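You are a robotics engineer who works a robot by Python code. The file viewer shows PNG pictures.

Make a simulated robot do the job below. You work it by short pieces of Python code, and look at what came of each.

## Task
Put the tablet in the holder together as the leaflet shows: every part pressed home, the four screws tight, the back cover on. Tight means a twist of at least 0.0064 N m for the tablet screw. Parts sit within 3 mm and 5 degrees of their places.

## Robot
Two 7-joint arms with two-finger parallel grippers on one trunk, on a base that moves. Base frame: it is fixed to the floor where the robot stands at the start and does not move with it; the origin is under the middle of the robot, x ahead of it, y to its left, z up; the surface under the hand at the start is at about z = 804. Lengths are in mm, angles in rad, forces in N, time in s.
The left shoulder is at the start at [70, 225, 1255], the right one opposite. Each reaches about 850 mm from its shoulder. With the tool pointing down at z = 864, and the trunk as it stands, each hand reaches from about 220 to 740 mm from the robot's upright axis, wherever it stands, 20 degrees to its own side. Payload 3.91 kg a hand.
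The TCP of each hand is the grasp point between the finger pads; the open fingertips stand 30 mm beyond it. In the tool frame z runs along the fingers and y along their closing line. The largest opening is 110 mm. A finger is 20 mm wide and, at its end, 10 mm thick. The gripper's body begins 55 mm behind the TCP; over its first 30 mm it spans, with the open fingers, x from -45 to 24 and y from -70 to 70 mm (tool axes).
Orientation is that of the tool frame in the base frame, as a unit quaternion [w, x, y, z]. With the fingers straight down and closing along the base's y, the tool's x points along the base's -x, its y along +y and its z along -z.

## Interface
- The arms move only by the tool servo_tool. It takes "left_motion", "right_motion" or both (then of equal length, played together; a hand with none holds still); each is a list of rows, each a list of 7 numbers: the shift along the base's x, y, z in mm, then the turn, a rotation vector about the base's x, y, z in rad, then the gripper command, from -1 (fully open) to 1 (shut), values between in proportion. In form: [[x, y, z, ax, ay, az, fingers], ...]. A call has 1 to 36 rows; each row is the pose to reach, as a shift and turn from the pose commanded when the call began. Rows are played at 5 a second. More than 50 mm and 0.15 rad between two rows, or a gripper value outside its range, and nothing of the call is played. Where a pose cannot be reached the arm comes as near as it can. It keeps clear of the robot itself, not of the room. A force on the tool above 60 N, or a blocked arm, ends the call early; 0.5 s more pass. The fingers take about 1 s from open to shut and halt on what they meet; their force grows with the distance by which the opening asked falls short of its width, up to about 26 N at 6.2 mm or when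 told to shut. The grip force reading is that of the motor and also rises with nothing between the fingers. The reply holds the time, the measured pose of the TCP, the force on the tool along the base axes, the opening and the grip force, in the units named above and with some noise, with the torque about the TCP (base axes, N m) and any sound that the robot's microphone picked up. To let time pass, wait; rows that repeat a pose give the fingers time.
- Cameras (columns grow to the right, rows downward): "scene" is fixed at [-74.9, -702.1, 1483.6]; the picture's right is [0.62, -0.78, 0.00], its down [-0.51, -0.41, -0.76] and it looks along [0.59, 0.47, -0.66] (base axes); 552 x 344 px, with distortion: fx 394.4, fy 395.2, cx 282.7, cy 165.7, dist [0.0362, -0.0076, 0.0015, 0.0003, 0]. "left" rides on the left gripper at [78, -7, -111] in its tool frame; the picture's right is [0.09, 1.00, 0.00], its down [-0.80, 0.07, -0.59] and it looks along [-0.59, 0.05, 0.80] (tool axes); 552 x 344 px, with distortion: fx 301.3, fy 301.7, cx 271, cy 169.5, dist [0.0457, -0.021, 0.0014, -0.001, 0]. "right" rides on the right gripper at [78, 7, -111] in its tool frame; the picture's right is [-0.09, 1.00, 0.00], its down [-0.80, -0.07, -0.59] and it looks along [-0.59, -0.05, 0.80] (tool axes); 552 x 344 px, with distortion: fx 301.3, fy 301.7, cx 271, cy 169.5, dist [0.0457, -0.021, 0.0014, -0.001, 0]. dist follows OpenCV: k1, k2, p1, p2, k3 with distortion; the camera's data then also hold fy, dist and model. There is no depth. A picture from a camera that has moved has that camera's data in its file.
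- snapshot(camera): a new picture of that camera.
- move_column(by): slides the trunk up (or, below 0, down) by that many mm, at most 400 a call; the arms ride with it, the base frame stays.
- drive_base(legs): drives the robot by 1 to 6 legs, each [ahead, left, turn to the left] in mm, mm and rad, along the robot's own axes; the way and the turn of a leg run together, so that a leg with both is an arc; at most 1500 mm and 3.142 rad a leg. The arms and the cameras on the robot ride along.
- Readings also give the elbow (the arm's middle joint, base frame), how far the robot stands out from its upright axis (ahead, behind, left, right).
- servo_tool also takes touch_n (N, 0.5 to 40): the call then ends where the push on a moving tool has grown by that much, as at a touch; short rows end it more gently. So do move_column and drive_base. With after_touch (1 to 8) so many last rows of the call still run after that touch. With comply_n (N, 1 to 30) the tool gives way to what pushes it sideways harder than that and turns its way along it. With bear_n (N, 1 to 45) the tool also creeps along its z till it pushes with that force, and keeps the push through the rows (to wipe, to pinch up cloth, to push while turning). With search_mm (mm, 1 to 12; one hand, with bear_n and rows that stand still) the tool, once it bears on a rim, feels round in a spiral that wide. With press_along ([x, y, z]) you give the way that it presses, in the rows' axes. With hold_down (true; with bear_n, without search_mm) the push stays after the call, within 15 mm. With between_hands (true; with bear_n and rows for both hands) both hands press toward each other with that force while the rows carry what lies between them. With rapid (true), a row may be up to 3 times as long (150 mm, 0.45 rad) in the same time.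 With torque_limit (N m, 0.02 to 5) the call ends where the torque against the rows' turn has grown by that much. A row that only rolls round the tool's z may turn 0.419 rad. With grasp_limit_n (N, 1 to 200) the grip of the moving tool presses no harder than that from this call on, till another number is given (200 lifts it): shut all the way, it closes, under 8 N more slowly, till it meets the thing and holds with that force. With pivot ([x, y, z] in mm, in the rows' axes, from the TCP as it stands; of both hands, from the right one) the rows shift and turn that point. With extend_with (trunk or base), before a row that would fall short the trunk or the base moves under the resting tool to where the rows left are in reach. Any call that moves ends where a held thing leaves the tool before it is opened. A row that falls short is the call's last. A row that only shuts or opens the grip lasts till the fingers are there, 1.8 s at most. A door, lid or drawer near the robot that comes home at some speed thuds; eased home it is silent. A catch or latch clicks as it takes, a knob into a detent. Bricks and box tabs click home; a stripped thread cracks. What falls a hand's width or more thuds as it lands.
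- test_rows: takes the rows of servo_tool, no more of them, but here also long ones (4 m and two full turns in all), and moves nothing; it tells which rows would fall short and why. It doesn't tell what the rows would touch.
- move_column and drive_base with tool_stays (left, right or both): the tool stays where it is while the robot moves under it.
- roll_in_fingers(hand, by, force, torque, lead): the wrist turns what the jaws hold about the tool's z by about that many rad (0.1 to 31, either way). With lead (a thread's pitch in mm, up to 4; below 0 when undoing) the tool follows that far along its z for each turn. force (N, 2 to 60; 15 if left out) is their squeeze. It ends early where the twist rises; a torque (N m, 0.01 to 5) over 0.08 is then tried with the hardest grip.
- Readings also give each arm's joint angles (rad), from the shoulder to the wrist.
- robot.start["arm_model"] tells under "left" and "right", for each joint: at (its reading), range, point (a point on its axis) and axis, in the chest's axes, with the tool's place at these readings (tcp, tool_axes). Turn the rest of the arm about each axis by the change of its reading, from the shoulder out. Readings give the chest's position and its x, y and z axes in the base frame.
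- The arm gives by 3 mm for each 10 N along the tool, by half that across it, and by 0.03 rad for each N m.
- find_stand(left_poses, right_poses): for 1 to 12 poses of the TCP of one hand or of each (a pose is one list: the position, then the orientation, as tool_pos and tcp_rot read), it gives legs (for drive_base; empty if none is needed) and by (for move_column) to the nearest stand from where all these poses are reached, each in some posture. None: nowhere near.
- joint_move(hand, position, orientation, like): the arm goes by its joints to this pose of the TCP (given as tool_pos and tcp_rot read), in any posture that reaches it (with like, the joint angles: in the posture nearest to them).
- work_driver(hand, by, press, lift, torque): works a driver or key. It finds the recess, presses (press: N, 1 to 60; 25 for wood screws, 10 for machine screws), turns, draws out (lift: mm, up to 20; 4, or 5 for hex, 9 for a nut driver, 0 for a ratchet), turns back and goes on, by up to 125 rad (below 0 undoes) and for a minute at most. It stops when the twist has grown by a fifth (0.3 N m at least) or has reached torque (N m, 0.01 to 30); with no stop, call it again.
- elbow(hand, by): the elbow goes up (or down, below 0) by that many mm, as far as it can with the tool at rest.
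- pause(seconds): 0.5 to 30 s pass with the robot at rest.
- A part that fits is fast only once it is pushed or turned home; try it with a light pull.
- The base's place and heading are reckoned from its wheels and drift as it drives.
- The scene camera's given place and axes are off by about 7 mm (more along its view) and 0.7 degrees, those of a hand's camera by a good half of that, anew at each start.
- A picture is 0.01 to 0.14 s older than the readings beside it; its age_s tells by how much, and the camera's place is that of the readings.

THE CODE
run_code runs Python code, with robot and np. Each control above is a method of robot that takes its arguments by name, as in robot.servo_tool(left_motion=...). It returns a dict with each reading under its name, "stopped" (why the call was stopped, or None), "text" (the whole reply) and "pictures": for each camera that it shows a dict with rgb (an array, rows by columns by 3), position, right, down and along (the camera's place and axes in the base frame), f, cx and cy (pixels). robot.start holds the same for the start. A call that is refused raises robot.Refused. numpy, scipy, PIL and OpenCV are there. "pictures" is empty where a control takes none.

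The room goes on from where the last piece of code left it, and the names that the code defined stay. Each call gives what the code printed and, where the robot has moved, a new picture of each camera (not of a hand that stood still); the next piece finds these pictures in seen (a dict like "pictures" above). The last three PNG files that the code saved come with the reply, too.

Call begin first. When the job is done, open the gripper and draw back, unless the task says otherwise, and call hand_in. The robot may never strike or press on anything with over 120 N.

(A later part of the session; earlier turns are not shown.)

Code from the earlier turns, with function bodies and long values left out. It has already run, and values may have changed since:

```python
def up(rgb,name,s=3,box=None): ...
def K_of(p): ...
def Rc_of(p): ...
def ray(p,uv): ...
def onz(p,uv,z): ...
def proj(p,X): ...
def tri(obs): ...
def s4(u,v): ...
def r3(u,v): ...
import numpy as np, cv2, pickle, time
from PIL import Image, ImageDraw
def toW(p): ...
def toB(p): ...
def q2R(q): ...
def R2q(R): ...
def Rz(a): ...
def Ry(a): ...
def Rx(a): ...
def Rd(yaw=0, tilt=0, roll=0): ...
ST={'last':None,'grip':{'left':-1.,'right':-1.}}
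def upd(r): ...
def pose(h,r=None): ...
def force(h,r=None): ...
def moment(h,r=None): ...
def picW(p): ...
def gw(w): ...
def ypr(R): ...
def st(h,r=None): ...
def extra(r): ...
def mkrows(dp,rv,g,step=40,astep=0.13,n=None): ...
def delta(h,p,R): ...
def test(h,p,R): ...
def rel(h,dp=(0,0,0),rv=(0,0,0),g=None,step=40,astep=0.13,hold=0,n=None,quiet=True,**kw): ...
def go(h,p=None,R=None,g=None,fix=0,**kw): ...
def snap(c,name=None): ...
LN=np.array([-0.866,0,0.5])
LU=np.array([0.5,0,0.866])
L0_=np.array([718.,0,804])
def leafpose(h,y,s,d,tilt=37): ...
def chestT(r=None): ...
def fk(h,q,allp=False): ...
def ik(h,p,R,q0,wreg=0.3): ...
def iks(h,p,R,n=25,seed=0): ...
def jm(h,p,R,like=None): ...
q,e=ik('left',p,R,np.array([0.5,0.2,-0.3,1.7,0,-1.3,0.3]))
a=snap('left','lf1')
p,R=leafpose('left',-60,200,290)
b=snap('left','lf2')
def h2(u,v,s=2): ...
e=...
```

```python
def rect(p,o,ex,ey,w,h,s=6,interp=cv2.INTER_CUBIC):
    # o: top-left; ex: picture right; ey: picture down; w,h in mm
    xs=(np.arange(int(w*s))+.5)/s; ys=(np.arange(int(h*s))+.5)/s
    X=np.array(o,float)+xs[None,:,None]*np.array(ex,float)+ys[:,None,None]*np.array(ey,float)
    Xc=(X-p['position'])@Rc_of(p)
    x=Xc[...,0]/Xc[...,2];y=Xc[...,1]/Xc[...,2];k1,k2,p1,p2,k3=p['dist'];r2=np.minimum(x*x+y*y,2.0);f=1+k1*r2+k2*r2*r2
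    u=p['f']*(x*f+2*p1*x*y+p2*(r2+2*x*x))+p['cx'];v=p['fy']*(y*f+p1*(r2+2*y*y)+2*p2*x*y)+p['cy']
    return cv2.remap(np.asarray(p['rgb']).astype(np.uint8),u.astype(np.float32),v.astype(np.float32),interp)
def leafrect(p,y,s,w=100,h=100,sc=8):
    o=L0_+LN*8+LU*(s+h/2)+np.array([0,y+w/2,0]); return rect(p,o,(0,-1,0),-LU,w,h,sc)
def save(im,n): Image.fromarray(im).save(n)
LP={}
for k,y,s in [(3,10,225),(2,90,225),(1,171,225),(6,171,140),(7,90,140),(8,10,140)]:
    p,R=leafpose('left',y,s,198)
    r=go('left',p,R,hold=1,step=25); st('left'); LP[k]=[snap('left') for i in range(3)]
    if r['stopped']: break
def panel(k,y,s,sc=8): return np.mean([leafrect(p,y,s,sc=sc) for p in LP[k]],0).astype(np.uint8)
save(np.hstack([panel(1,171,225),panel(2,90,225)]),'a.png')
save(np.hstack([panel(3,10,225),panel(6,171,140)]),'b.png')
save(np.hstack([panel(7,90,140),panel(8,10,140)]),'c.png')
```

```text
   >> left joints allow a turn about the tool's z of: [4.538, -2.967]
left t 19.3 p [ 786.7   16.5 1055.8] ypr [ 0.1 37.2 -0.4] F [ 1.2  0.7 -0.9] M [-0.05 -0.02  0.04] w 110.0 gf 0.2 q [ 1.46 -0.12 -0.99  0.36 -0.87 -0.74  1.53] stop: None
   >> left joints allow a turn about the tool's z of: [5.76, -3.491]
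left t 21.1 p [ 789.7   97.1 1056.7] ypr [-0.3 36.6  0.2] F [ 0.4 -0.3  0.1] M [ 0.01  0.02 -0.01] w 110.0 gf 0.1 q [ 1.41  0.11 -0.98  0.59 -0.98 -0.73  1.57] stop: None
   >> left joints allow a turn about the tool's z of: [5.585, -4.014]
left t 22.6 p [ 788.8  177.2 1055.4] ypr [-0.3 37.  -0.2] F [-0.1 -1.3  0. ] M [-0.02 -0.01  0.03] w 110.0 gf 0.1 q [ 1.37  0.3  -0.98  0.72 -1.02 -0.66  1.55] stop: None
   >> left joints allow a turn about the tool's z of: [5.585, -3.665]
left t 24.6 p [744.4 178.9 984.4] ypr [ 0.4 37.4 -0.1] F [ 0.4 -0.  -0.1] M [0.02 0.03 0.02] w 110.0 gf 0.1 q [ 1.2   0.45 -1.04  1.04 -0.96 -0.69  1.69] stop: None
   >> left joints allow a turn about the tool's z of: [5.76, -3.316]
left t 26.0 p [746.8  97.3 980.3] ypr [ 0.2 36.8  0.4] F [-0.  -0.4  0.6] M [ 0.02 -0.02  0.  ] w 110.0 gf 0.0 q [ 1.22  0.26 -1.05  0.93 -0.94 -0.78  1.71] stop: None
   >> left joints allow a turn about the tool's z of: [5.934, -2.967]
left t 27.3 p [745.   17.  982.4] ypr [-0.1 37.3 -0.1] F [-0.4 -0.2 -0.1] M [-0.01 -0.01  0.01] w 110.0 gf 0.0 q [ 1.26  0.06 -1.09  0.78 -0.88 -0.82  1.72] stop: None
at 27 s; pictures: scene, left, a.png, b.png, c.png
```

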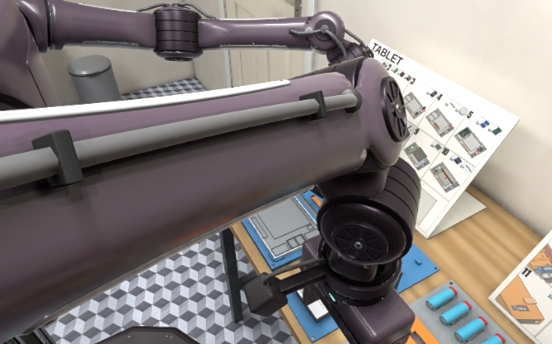

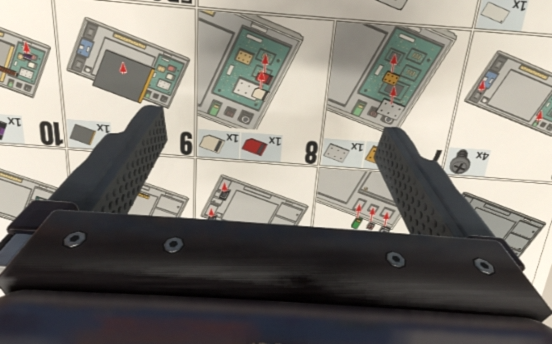

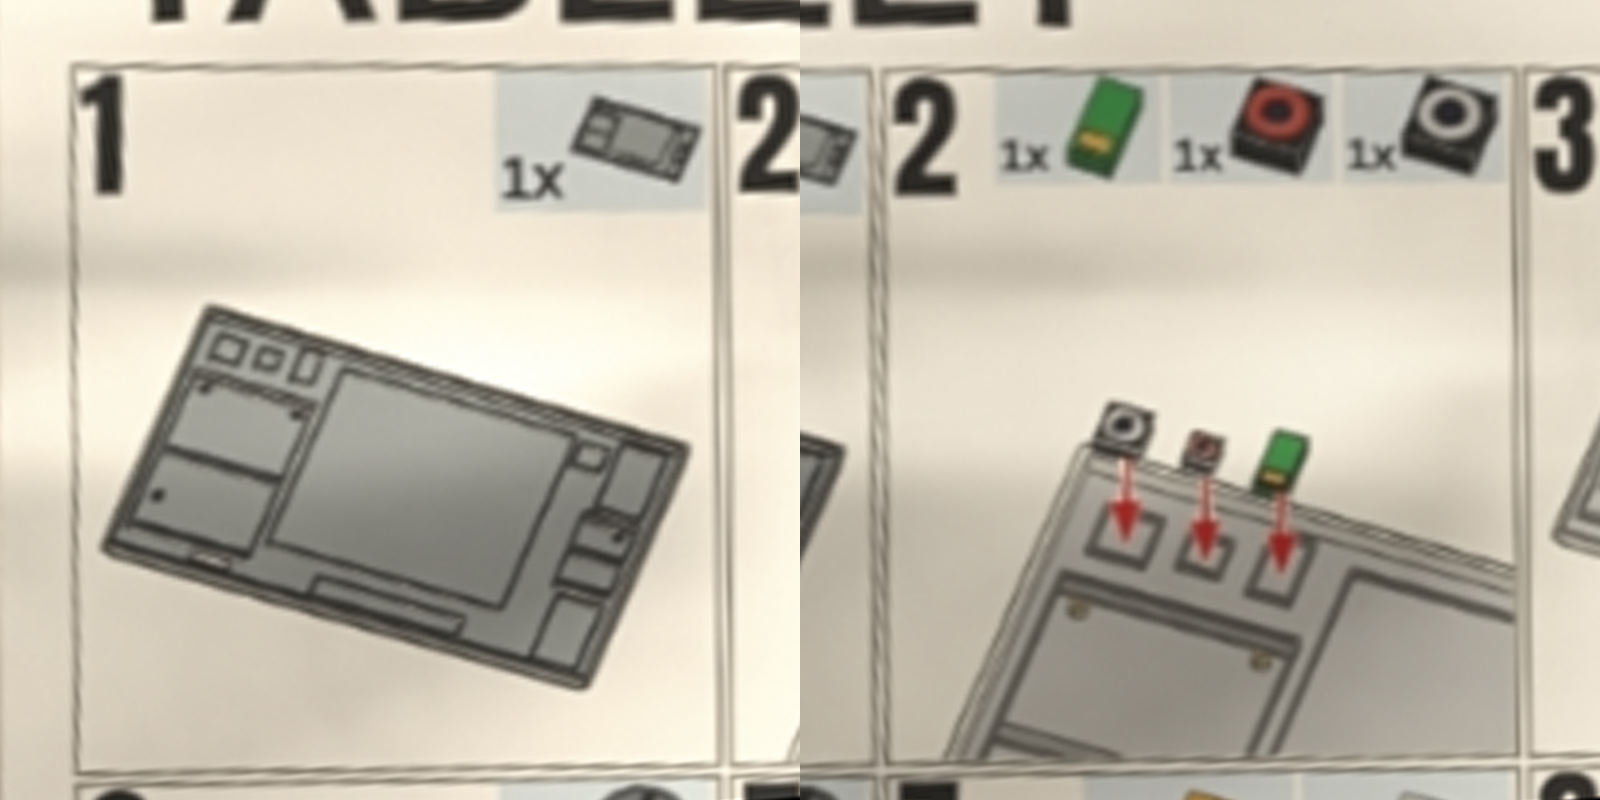

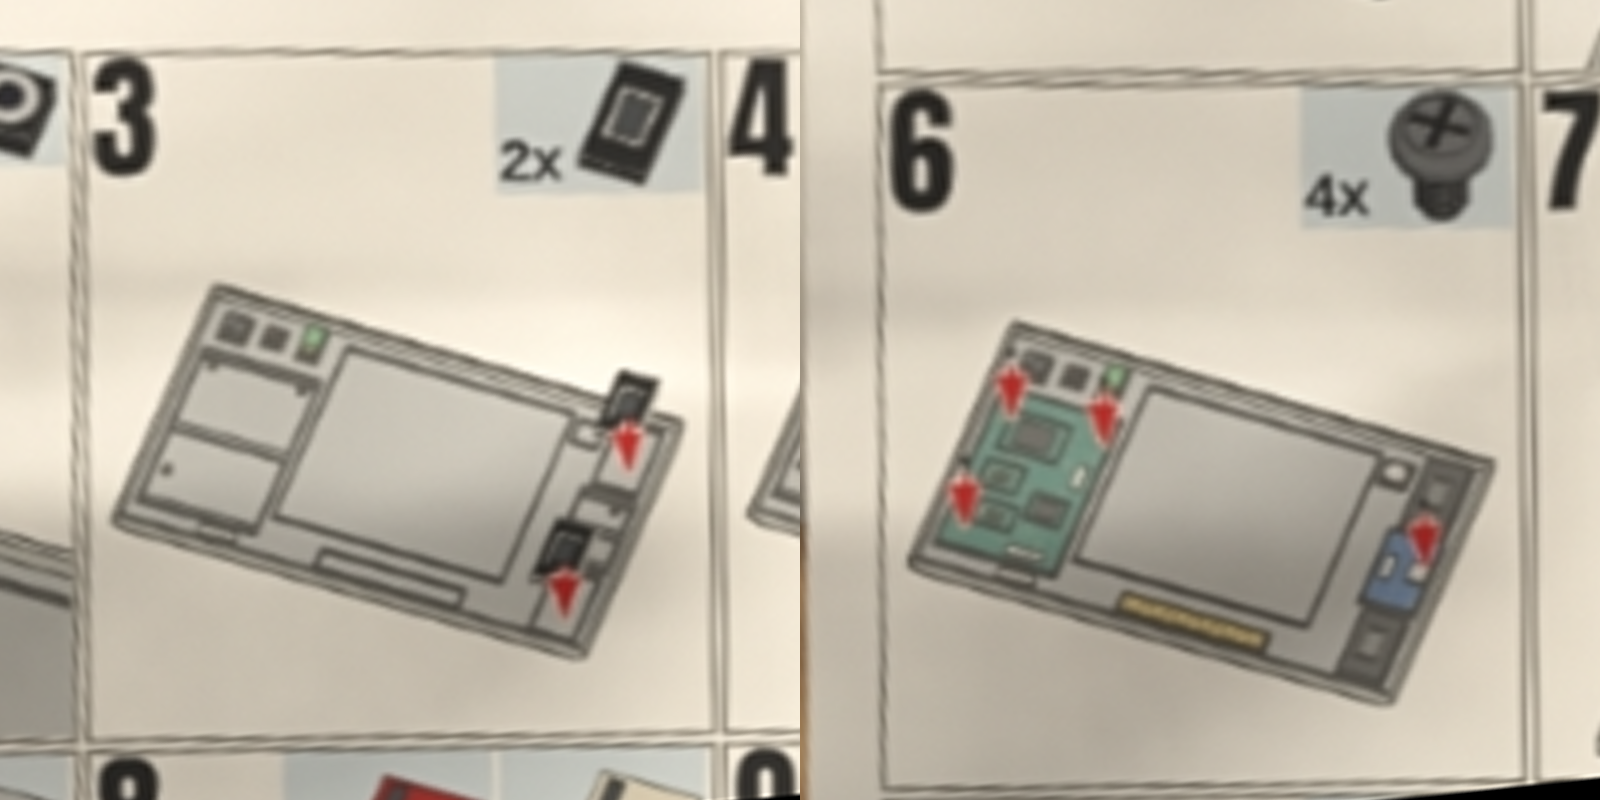

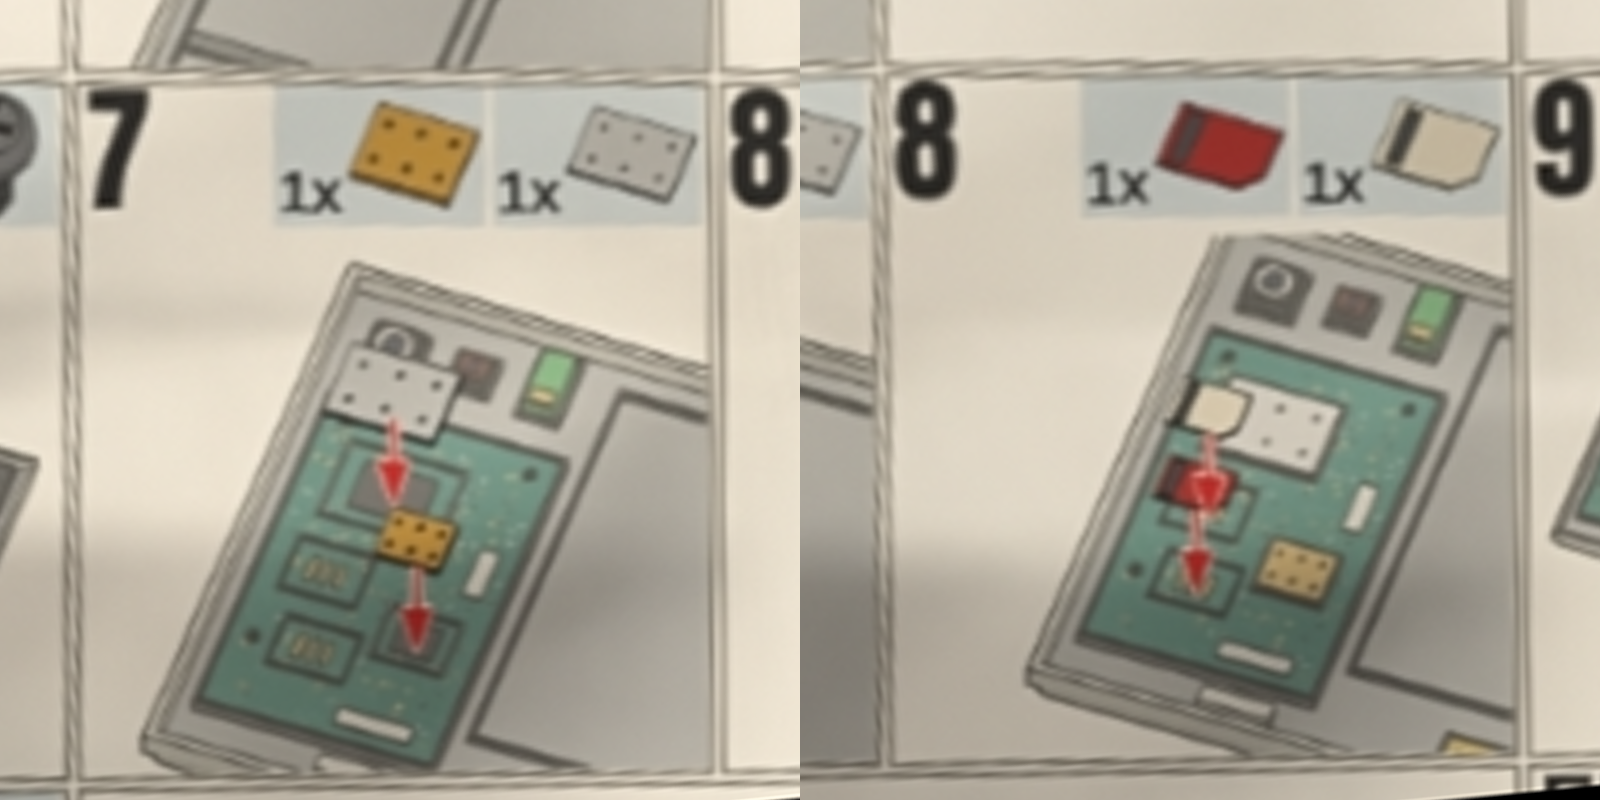

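```python
for k,y,s in [(11,171,55),(12,55,55),(13,-60,55)]:
    p,R=leafpose('left',y,s,205)
    r=go('left',p,R,hold=1,step=25); st('left'); LP[k]=[snap('left') for i in range(3)]
    if r['stopped']: break
def panel(k,y,s,sc=8,w=100,h=100): return np.mean([leafrect(p,y,s,w,h,sc=sc) for p in LP[k]],0).astype(np.uint8)
save(np.hstack([panel(11,171,55,6),panel(12,50,55,6,160)]),'a.png')
save(panel(13,-110,55,6,200),'b.png')
go('left',(560,200,1020),Rd(0,20)); st('left')
```

```text
>> left joints allow a turn about the tool's z of: [5.585, -3.316]
left t 29.4 p [697.6 177.  914.6] ypr [-0.1 37.  -0.1] F [0.  1.  0.3] M [-0.03 -0.   -0.03] w 110.0 gf 0.1 q [ 1.03  0.56 -1.11  1.24 -0.82 -0.71  1.72] stop: None
   >> left joints allow a turn about the tool's z of: [5.934, -3.142]
left t 31.2 p [697.   62.3 912.1] ypr [-0.2 36.7  0.3] F [-0.2 -0.3  0.5] M [-0.04  0.03  0.02] w 110.0 gf 0.0 q [ 1.07  0.29 -1.14  1.11 -0.82 -0.85  1.78] stop: None
   >> left joints allow a turn about the tool's z of: [5.934, -2.618]
left t 32.8 p [697.3 -52.4 911.5] ypr [-0.1 37.  -0. ] F [ 0.6  0.8 -1.2] M [ 0.   -0.01 -0.01] w 110.0 gf 0.0 q [ 1.12 -0.04 -1.18  0.81 -0.72 -0.9   1.74] stop: None
   >> left joints allow a turn about the tool's z of: [5.585, -0.524]
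left t 34.9 p [ 560.5  199.  1020.3] ypr [ 0.4 20.2 -0.2] F [ 0.7 -0.3  0.2] M [-0.01  0.03  0.  ] w 110.0 gf 0.1 q [ 1.48  0.81 -1.39  1.73 -1.46 -0.32  2.45] stop: None
at 35 s; pictures: scene, left, a.png, b.png
```

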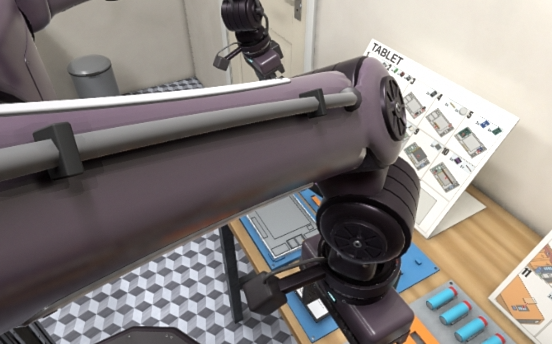

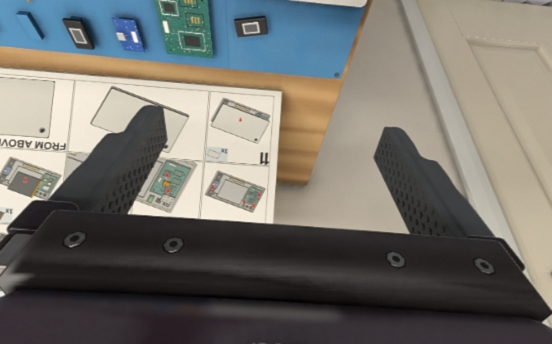

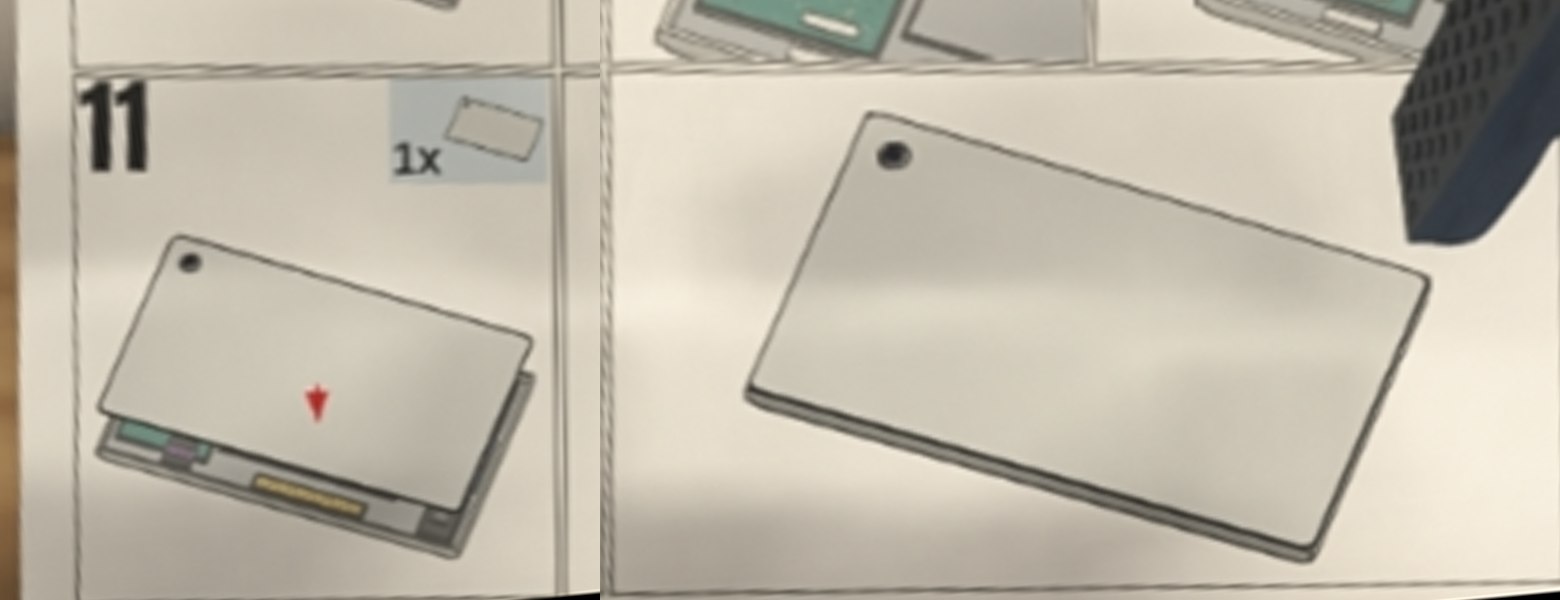

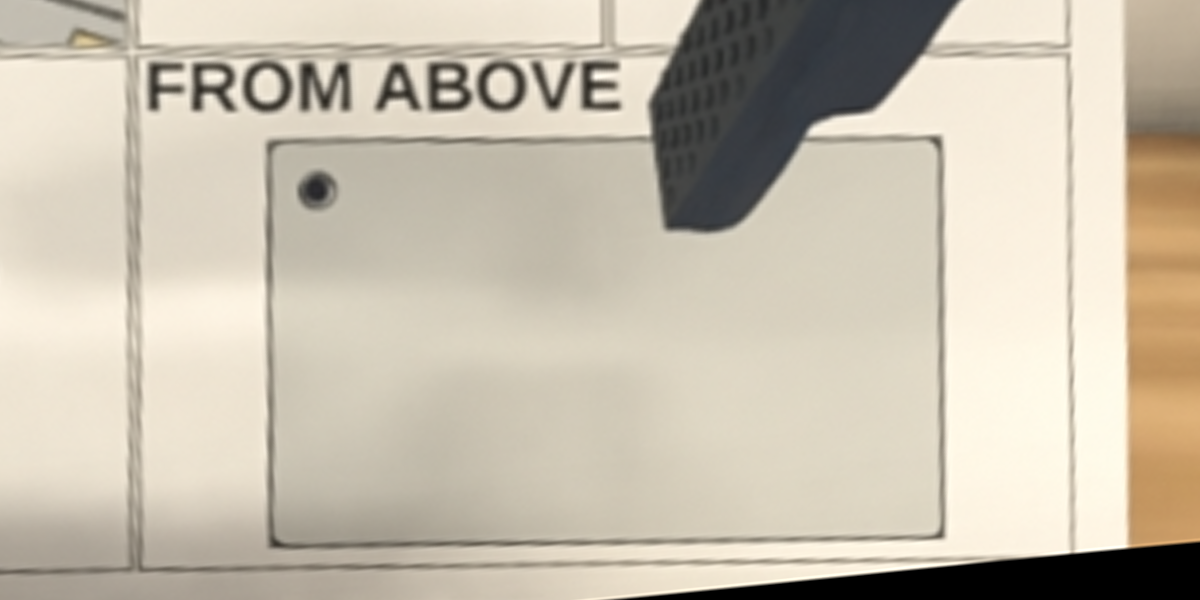

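```python
p,R=np.array([620.,-220,1120]),Rd(0,60)
q,e=ik('right',p,R,np.array([0.5,0.2,-0.3,1.7,0,-1.3,0.3]));print(q,e)
r=jm('right',p,R,q)
for y,s in [(-151,225),(-70,225),(-70,140),(-151,140)]:
    p,R=leafpose('right',y,s,198); test('right',p,R)
```

```text
[ 0.32  0.07 -0.01  2.03 -0.15 -1.3   0.2 ] 0.0006781255168205287
right t 38.0 p [ 621.1 -219.8 1119.5] ypr [ 0.3 59.8 -0.2] F [-0.4 -0.2  1.1] M [0.   0.   0.03] w 110.2 gf 0.0 q [ 0.94  0.96 -0.78  1.98 -0.95 -0.9   1.9 ] stop: None
every row is in reach
every row is in reach
every row is in reach
every row is in reach
at 38 s; pictures: scene, right
```

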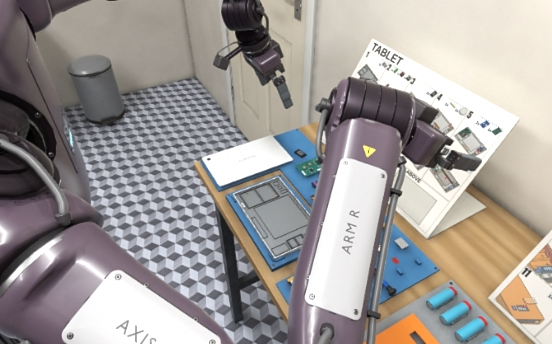

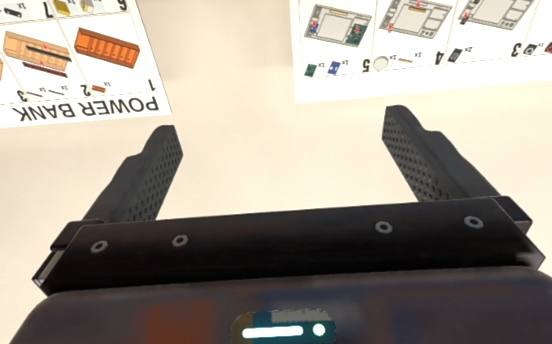

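```python
p,R=leafpose('right',-151,225,260); go('right',p,R)
for k,y,s in [(5,-151,225),(4,-70,225),(9,-70,140),(10,-151,140)]:
    p,R=leafpose('right',y,s,194)
    r=go('right',p,R,hold=1,step=25); st('right'); LP[k]=[snap('right') for i in range(3)]
    if r['stopped']: break
save(np.hstack([panel(4,-70,225),panel(5,-151,225)]),'a.png')
save(np.hstack([panel(9,-70,140),panel(10,-151,140)]),'b.png')
go('right',(560,-200,1000),Rd(0,20)); st('right')
```

```text
>> right joints allow a turn about the tool's z of: [4.014, -5.76]
   >> right joints allow a turn about the tool's z of: [3.84, -5.585]
right t 41.3 p [ 790.3 -158.1 1055.9] ypr [-0.1 37.1 -0.1] F [-0.4 -0.6 -0.3] M [ 0.01  0.   -0.01] w 110.2 gf 0.1 q [ 1.36  0.26 -0.93  0.72 -1.02 -0.73  1.55] stop: None
   >> right joints allow a turn about the tool's z of: [3.316, -5.76]
right t 42.7 p [ 789.5  -77.7 1052.9] ypr [-0.1 37.2 -0.2] F [-0.  -0.7  0.2] M [-0.02 -0.01 -0.03] w 110.2 gf 0.0 q [ 1.41  0.06 -0.98  0.58 -0.96 -0.76  1.58] stop: None
   >> right joints allow a turn about the tool's z of: [3.316, -5.76]
right t 44.4 p [749.  -77.1 981.3] ypr [ 0.3 36.7  0.1] F [ 0.2 -0.4  0.4] M [ 0.04  0.03 -0.03] w 110.2 gf 0.1 q [ 1.21  0.2  -1.03  0.9  -0.92 -0.81  1.68] stop: None
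   >> right joints allow a turn about the tool's z of: [3.491, -5.76]
right t 45.9 p [ 749.4 -158.7  981.3] ypr [ 0.1 37.2  0.1] F [1.1 1.  0.5] M [-0.02  0.    0.  ] w 110.2 gf 0.1 q [ 1.18  0.39 -1.01  1.01 -0.94 -0.74  1.65] stop: None
   >> right joints allow a turn about the tool's z of: [0.524, -5.585]
right t 47.8 p [ 558.4 -199.1  999.4] ypr [-0.2 20.  -0.2] F [ 0.3 -0.2 -0.1] M [ 0.   -0.03 -0.03] w 110.2 gf 0.0 q [ 1.38  0.8  -1.34  1.71 -1.46 -0.39  2.43] stop: None
at 48 s; pictures: scene, right, a.png, b.png
```

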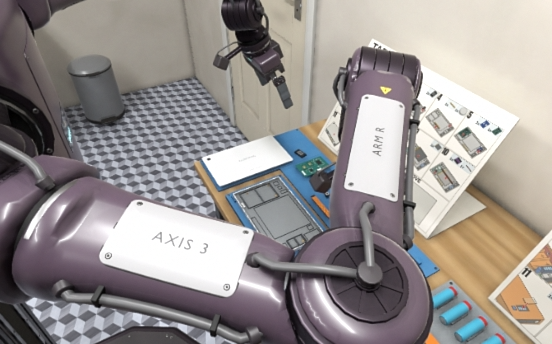

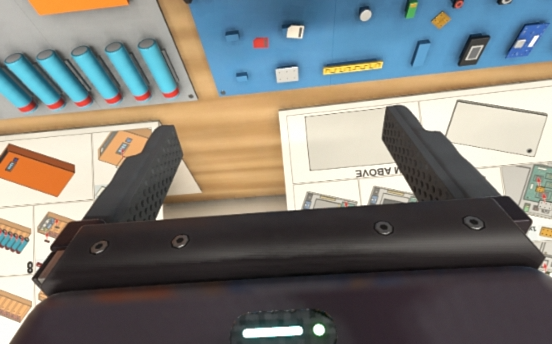

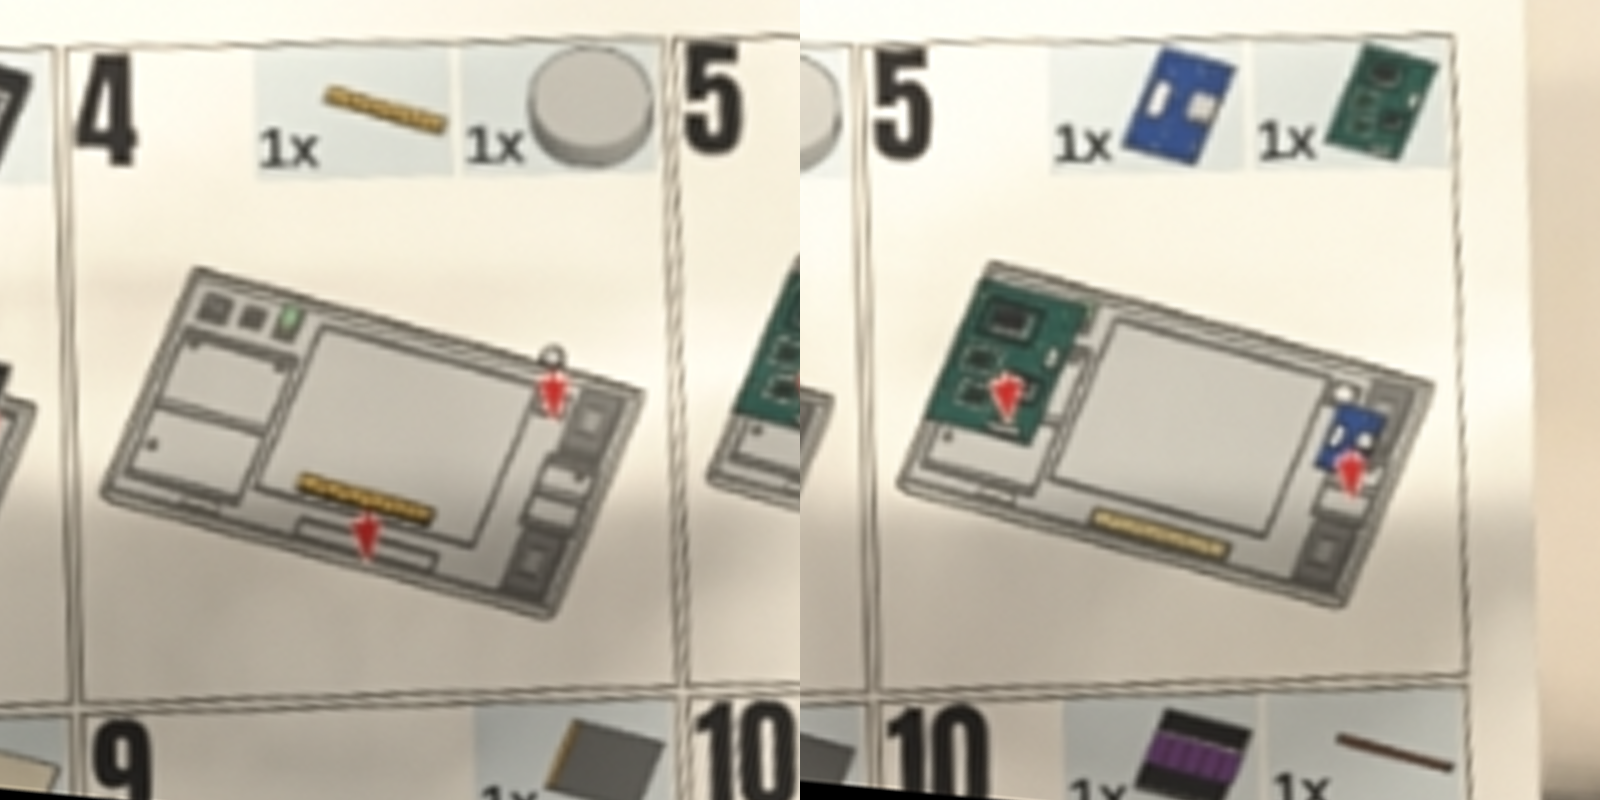

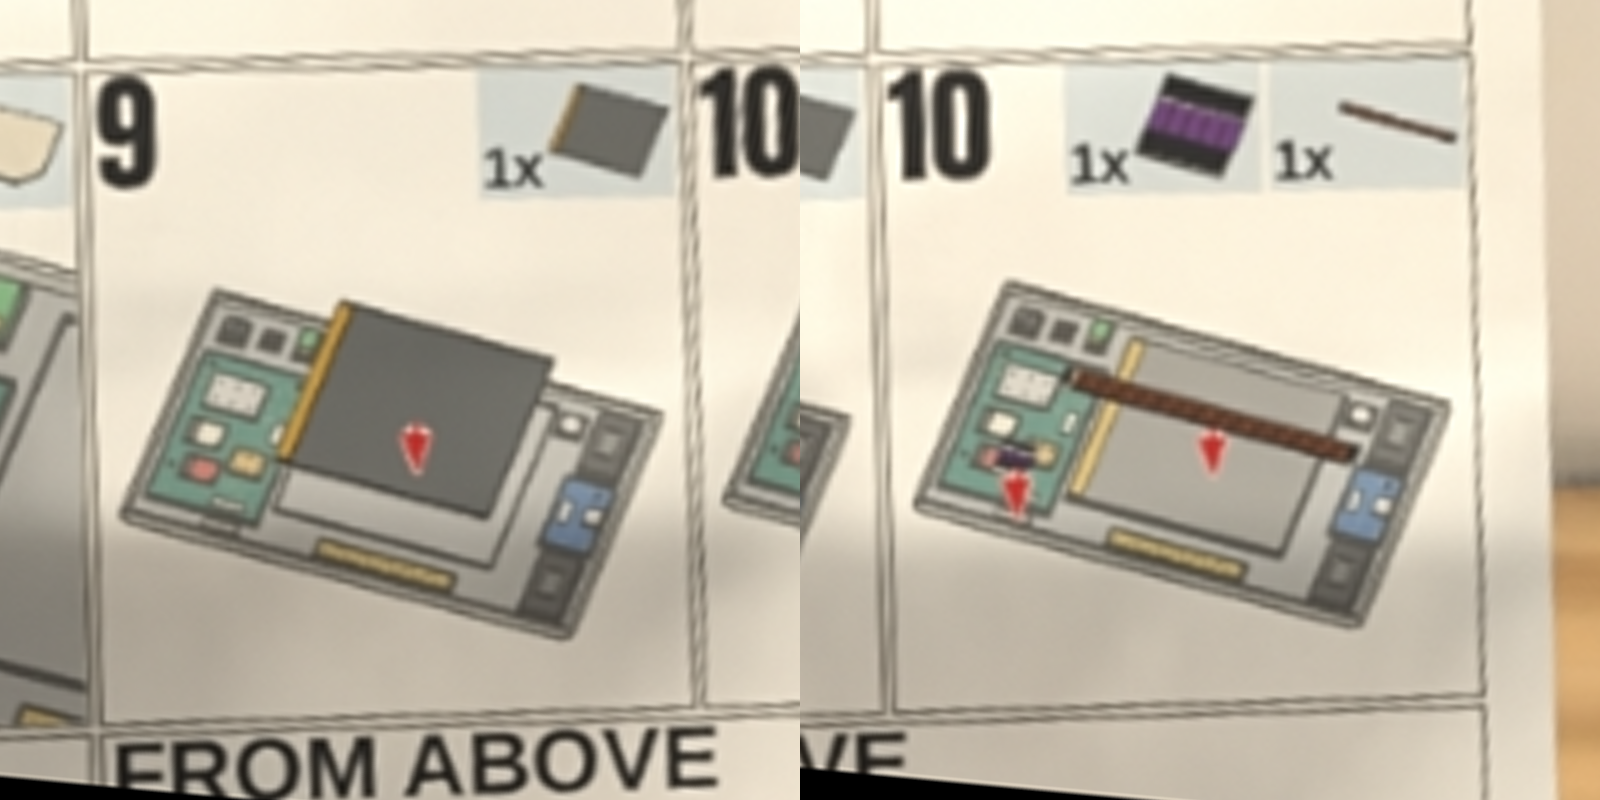

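```python
pickle.dump(LP,open('leaf.pkl','wb'))
P=[];E=[];C=[]
for i in range(8):
    upd(robot.pause(seconds=0.5)); p,R=pose('right'); P.append(p);E.append(ypr(R)); C.append(snap('right')['position'])
print(np.array(P),np.std(P,0),np.std(E,0),np.array(C),sep='\n')
print(ST['last']['text'])
test('right',(560,-150,900),Rd(0))
go('right',(560,-150,900),Rd(0),hold=1); st('right'); print(toW(ST['last']['right_elbow']))
```

```text
[[ 558.72 -199.05  999.2 ]
 [ 558.81 -199.01  999.2 ]
 [ 558.81 -199.01  999.2 ]
 [ 558.72 -199.05  999.2 ]
 [ 558.81 -199.01  999.2 ]
 [ 558.72 -199.05  999.2 ]
 [ 558.81 -199.01  999.2 ]
 [ 558.81 -199.01  999.2 ]]
[0.04 0.02 0.  ]
[0. 0. 0.]
[[ 448.33 -192.31 1078.2 ]
 [ 448.36 -192.4  1078.1 ]
 [ 448.36 -192.4  1078.1 ]
 [ 448.36 -192.4  1078.1 ]
 [ 448.36 -192.4  1078.1 ]
 [ 448.36 -192.4  1078.1 ]
 [ 448.36 -192.4  1078.1 ]
 [ 448.36 -192.4  1078.1 ]]
t: 51.9
left_tool_pos: [554.1, -173.0, 1020.4]
left_tcp_rot: [0.17, 0.192, 0.966, -0.036]
left_contact_force: [0.0, 0.2, 0.2]
left_mean force: [0.34, -0.38, 0.04]
left_moment: [0.0, 0.02, 0.0]
left_grip_width: 110.0
left_grip_force: 0.1
left_joint angles: [1.468, 0.808, -1.388, 1.728, -1.463, -0.33, 2.447]
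left_elbow: [397.4, 140.8, 1242.1]
right_tool_pos: [399.7, -541.9, 999.2]
right_tcp_rot: [0.17, 0.196, 0.965, -0.036]
right_contact_force: [-0.9, 0.2, 0.0]
right_mean force: [0.15, 0.18, -0.04]
right_moment: [0.0, 0.01, 0.0]
right_grip_width: 110.2
right_grip_force: 0.1
right_joint angles: [1.384, 0.794, -1.34, 1.712, -1.457, -0.393, 2.428]
right_elbow: [68.6, -648.4, 1222.6]
trunk travel left (down, up): [-756.0, 184.0]
robot x, y, heading: [-38.7, -142.2, -0.394]
stands out: [580.0, 265.0, 501.0, 499.0]
chest position: [-33.0, -146.8, 1261.2]
chest axes: [[0.9229, -0.385, -0.0046], [0.385, 0.9229, 0.0], [0.0042, -0.0018, 1.0]]
every row is in reach
   >> right joints allow a turn about the tool's z of: [0.698, -5.76]
right t 53.8 p [ 561.5 -150.3  900.8] ypr [-0.1  0.1  0. ] F [-0.4 -0.1 -0.4] M [-0.02  0.02  0.03] w 110.2 gf 0.0 q [ 1.46  0.45 -1.72  1.24 -1.35 -0.03  2.37] stop: None
[ 348.32 -338.88 1230.1 ]
at 54 s; pictures: scene, right
```

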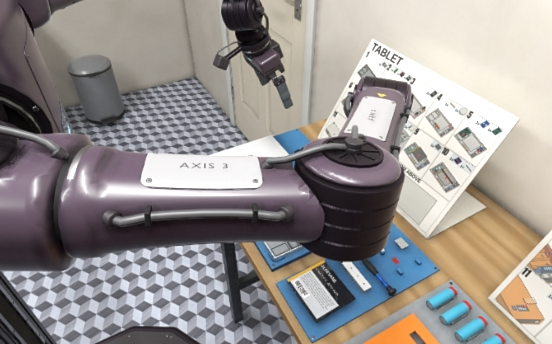

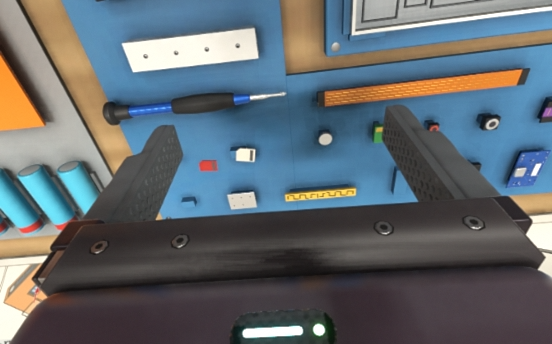

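```python
go('left',(480,330,1020),Rd(0,20))
SV=[]
def sv(h,p,R,**kw):
    r=go(h,p,R,hold=2,**kw); pic=snap(h); pic['q']=ST['last'][h+'_joint angles']; SV.append(pic); return pic
for x,y in [(630,-190),(630,-110),(630,-30),(630,50),(630,130),(550,130),(550,50),(550,-30),(550,-110),(550,-190),(460,-190),(460,-110),(460,-30),(460,50),(460,130)]:
    sv('right',(x,y,885),Rd(0,-10)); st('right')
    if ST['last']['stopped']: break
def top(p,x,y,w,h,z=806,s=6):
    # picture up = +x, picture right = -y
    return rect(p,(x+h/2,y+w/2,z),(0,-1,0),(-1,0,0),w,h,s)
save(np.vstack([np.hstack([SV[i]['rgb'][::-1,::-1] for i in r]) for r in [(4,2,0),(5,7,9),(14,12,10)]]),'a.png')
```

```text
>> left joints allow a turn about the tool's z of: [5.236, -0.698]
   >> right hand out of reach, approached as far as the arm can: row 3 (row 3: joint 3 at its end (1 is at the shoulder); short by 6.0 mm and 0.017 rad)
   >> right joints allow a turn about the tool's z of: [0.873, -5.236]
right t 57.2 p [ 626.8 -186.8  885.2] ypr [-0.  -9.7  0.1] F [-0.2  0.3 -0.6] M [-0.01 -0.03 -0.02] w 110.2 gf 0.1 q [ 1.47 -0.05 -2.53  0.36 -1.18  0.91  2.15] stop: None
   >> right hand out of reach, approached as far as the arm can: row 1 (row 1: joint 3 at its end (1 is at the shoulder); short by 27.0 mm and 0.0 rad)
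   >> right joints allow a turn about the tool's z of: [0.873, -5.236]
right t 57.9 p [ 626.7 -175.8  885.1] ypr [-0.3 -9.7  0. ] F [ 0.1 -0.2 -0.9] M [ 0.01 -0.01 -0.02] w 110.2 gf 0.1 q [ 1.46 -0.07 -2.54  0.36 -1.17  0.92  2.17] stop: None
   >> right hand out of reach, approached as far as the arm can: row 1 (row 1: joint 3 at its end (1 is at the shoulder); short by 23.0 mm and 0.0 rad)
   >> right joints allow a turn about the tool's z of: [0.873, -5.411]
right t 59.2 p [ 622.1 -162.7  887.3] ypr [-0.2 -9.6  0.5] F [ 0.2 -0.3  0.8] M [-0.02  0.01  0.04] w 110.2 gf 0.0 q [ 1.52 -0.04 -2.49  0.49 -1.12  0.86  2.26] stop: None
   >> right hand out of reach, approached as far as the arm can: row 2 (row 2: joint 3 at its end (1 is at the shoulder); short by 34.0 mm and 0.0 rad)
   >> right joints allow a turn about the tool's z of: [0.698, -5.411]
right t 60.1 p [ 621.8 -127.6  885.7] ypr [-0.2 -9.7  0.4] F [-0.1  0.6 -0.2] M [ 0.02 -0.03 -0.01] w 110.2 gf 0.1 q [ 1.48 -0.13 -2.53  0.4  -1.14  0.91  2.29] stop: None
   >> right hand out of reach, approached as far as the arm can: row 1 (row 1: joint 3 at its end (1 is at the shoulder); short by 25.0 mm and 0.0 rad)
   >> right joints allow a turn about the tool's z of: [0.698, -5.411]
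right t 60.7 p [ 619.9 -113.5  885.6] ypr [-0.1 -9.4  0.8] F [-0.6  0.1 -0.1] M [ 0.02 -0.02 -0.02] w 110.2 gf 0.0 q [ 1.51 -0.13 -2.54  0.49 -1.06  0.9   2.39] stop: None
   >> right hand out of reach, approached as far as the arm can: row 4 (row 4: the arm would meet the robot's body; short by 21.0 mm and 0.0 rad)
   >> right joints allow a turn about the tool's z of: [0.349, -5.585]
right t 61.9 p [583.2   5.1 886.7] ypr [-0.2 -9.5  0.6] F [-1.2 -0.1  0.5] M [-0.    0.01 -0.02] w 110.2 gf 0.0 q [ 1.5  -0.34 -2.51  0.46 -1.08  0.89  2.57] stop: None
   >> right hand out of reach, approached as far as the arm can: row 2 (row 2: the arm would meet the robot's body; short by 17.0 mm and 0.0 rad)
   >> right joints allow a turn about the tool's z of: [0.0, -5.76]
right t 62.7 p [561.2  37.4 885.2] ypr [ -0.3 -10.2   0.1] F [ 1.4  1.4 -0.3] M [-0.02  0.02  0.  ] w 110.2 gf 0.0 q [ 1.5  -0.38 -2.45  0.48 -1.13  0.84  2.6 ] stop: None
   >> right joints allow a turn about the tool's z of: [0.698, -5.934]
right t 64.7 p [549.4 -31.4 885.7] ypr [  0.4 -10.3  -0. ] F [1.  0.4 1.1] M [0.01 0.01 0.  ] w 110.2 gf 0.0 q [ 1.57 -0.06 -2.18  0.86 -1.19  0.53  2.54] stop: None
   >> right joints allow a turn about the tool's z of: [0.698, -5.76]
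right t 65.9 p [ 550.4 -108.5  884.4] ypr [-0.  -9.6  0.2] F [ 0.3 -0.3 -0.1] M [-0.01 -0.    0.02] w 110.2 gf 0.0 q [ 1.6   0.18 -2.15  1.06 -1.18  0.43  2.49] stop: None
   >> right joints allow a turn about the tool's z of: [0.698, -5.585]
right t 67.4 p [ 548.4 -189.9  886.5] ypr [ -0.1 -10.3  -0.1] F [ 0.   0.  -0.3] M [0.03 0.01 0.  ] w 110.2 gf 0.0 q [ 1.63  0.35 -2.19  1.13 -1.17  0.42  2.37] stop: None
   >> right joints allow a turn about the tool's z of: [0.524, -5.76]
right t 69.6 p [ 462.6 -191.1  882.7] ypr [-0.  -9.7  0.3] F [ 0.1 -0.2  0. ] M [ 0.   -0.01  0.01] w 110.2 gf 0.0 q [ 1.65  0.59 -2.11  1.58 -1.16  0.2   2.55] stop: None
   >> right joints allow a turn about the tool's z of: [0.349, -5.934]
right t 70.9 p [ 459.  -109.2  885.9] ypr [ -0.1 -10.1  -0. ] F [ 0.3  0.5 -0.1] M [-0.01 -0.03  0.  ] w 110.2 gf 0.0 q [ 1.59  0.4  -2.02  1.52 -1.21  0.19  2.69] stop: None
   >> right joints allow a turn about the tool's z of: [0.349, -6.109]
right t 72.0 p [460.5 -29.4 885. ] ypr [ -0.1 -10.2  -0.2] F [1.  0.6 0.3] M [-0.01 -0.02 -0.03] w 110.2 gf 0.1 q [ 1.56  0.18 -1.98  1.38 -1.23  0.22  2.78] stop: None
   >> right joints allow a turn about the tool's z of: [0.349, -6.283]
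right t 73.8 p [459.7  49.  884.3] ypr [ -0.1 -10.1  -0. ] F [-0.  -0.4 -0.1] M [-0.01  0.02 -0.01] w 110.2 gf 0.0 q [ 1.53 -0.07 -1.97  1.16 -1.24  0.28  2.82] stop: None
   >> right hand out of reach, approached as far as the arm can: row 3 (row 3: the arm would meet the robot's body; short by 4.0 mm and 0.0 rad)
   >> right joints allow a turn about the tool's z of: [0.349, -0.175]
right t 74.9 p [460.1 126.2 886.1] ypr [ 0.4 -9.6 -0. ] F [-0.2  0.3  0.5] M [-0.03  0.02 -0.02] w 110.2 gf 0.2 q [ 1.49 -0.36 -2.    0.81 -1.28  0.37  2.77] stop: None
at 75 s; pictures: scene, right, left, a.png
```

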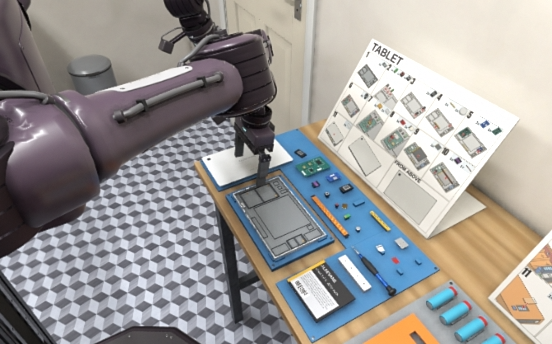

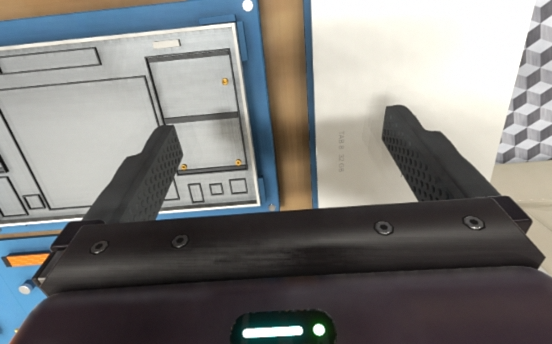

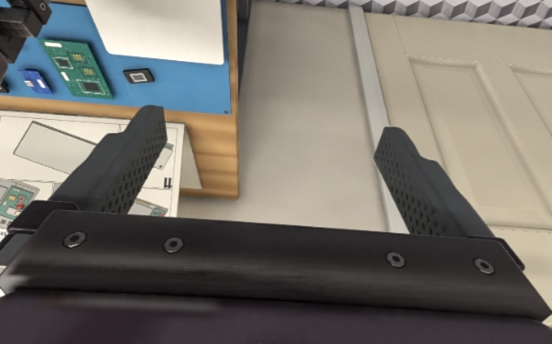

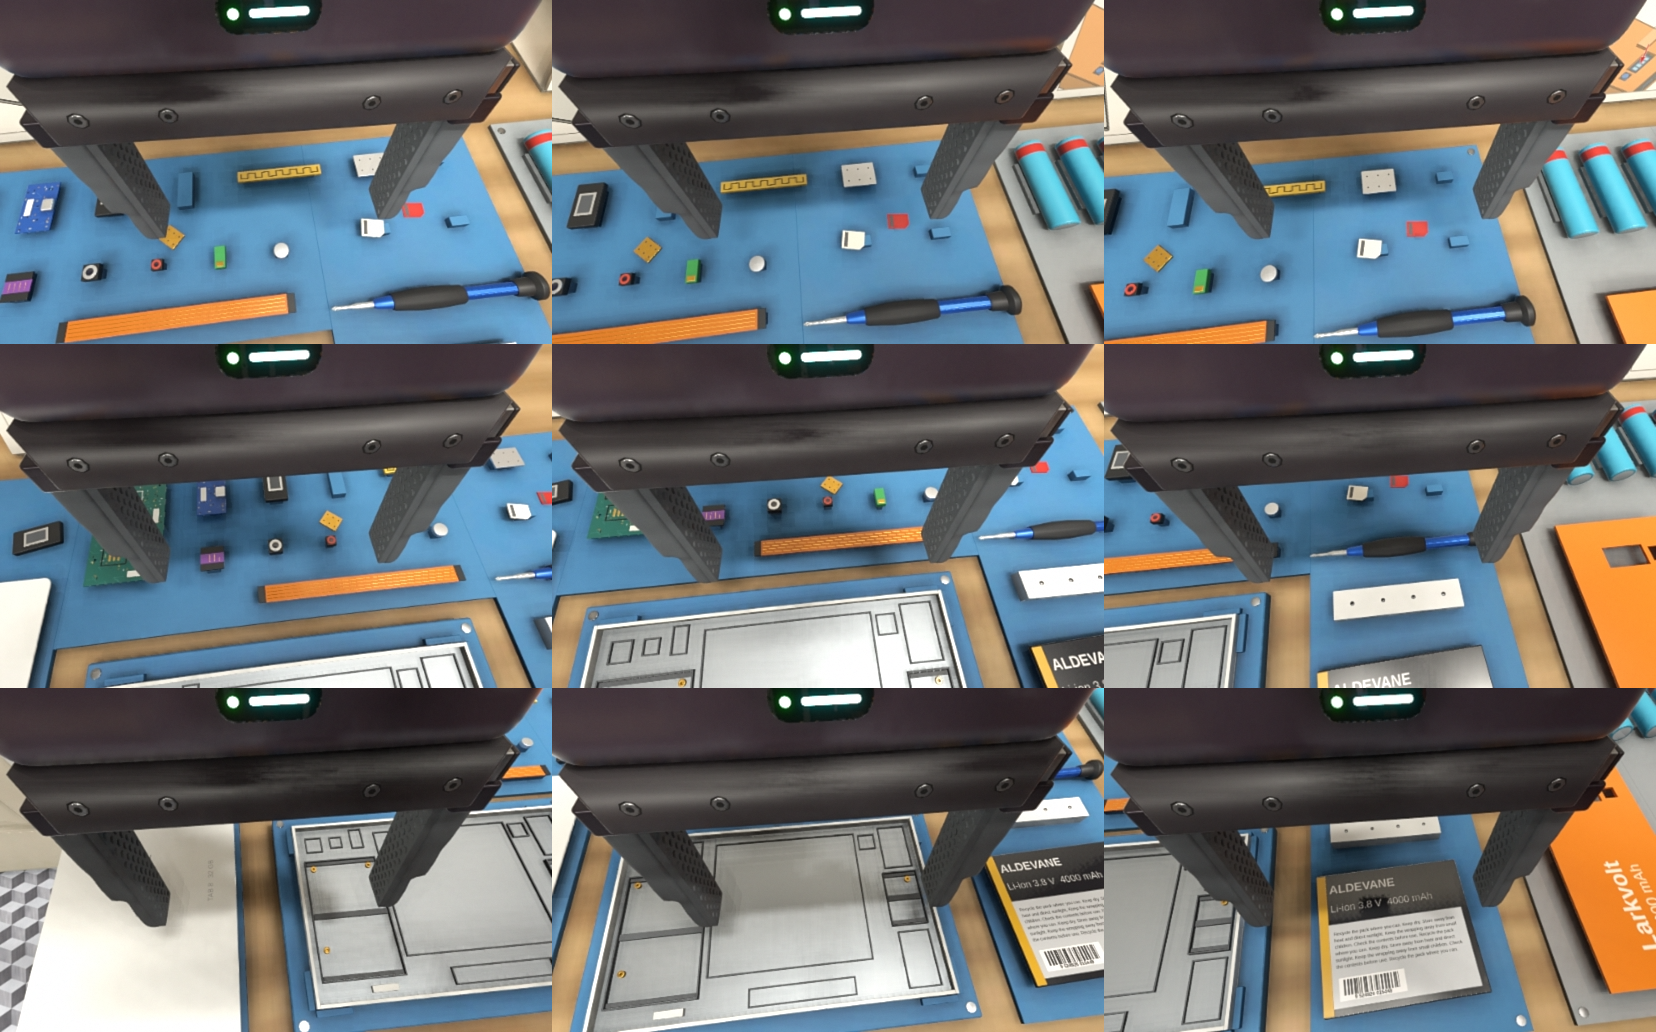

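```python
go('right',(460,-150,930),Rd(0)); 
r=upd(robot.drive_base(legs=[[70,0,0]])); extra(r); print(r['robot x, y, heading'],toW(r['robot x, y, heading'][:2]+[0]) if isinstance(r['robot x, y, heading'],list) else '', r['stopped']); st('right');st('left')
```

```text
>> right joints allow a turn about the tool's z of: [0.349, -5.934]
[28.3, -169.5, -0.391] [72.31  0.82  0.  ] None
right t 78.5 p [ 530.4 -150.7  930.6] ypr [ 0.  -0.   0.1] F [-0.2 -0.4 -0.7] M [0.01 0.   0.01] w 110.2 gf 0.0 q [ 1.7   0.62 -2.01  1.8  -1.2   0.03  2.73] stop: None
left t 78.5 p [ 550.1  328.8 1020.1] ypr [ 0.3 20.  -0. ] F [-0.  -0.7  0. ] M [-0.02  0.02  0.  ] w 110.0 gf 0.0 q [ 1.54  1.32 -1.54  2.02 -1.3  -0.23  2.24] stop: None
at 79 s; pictures: scene, right, left
```

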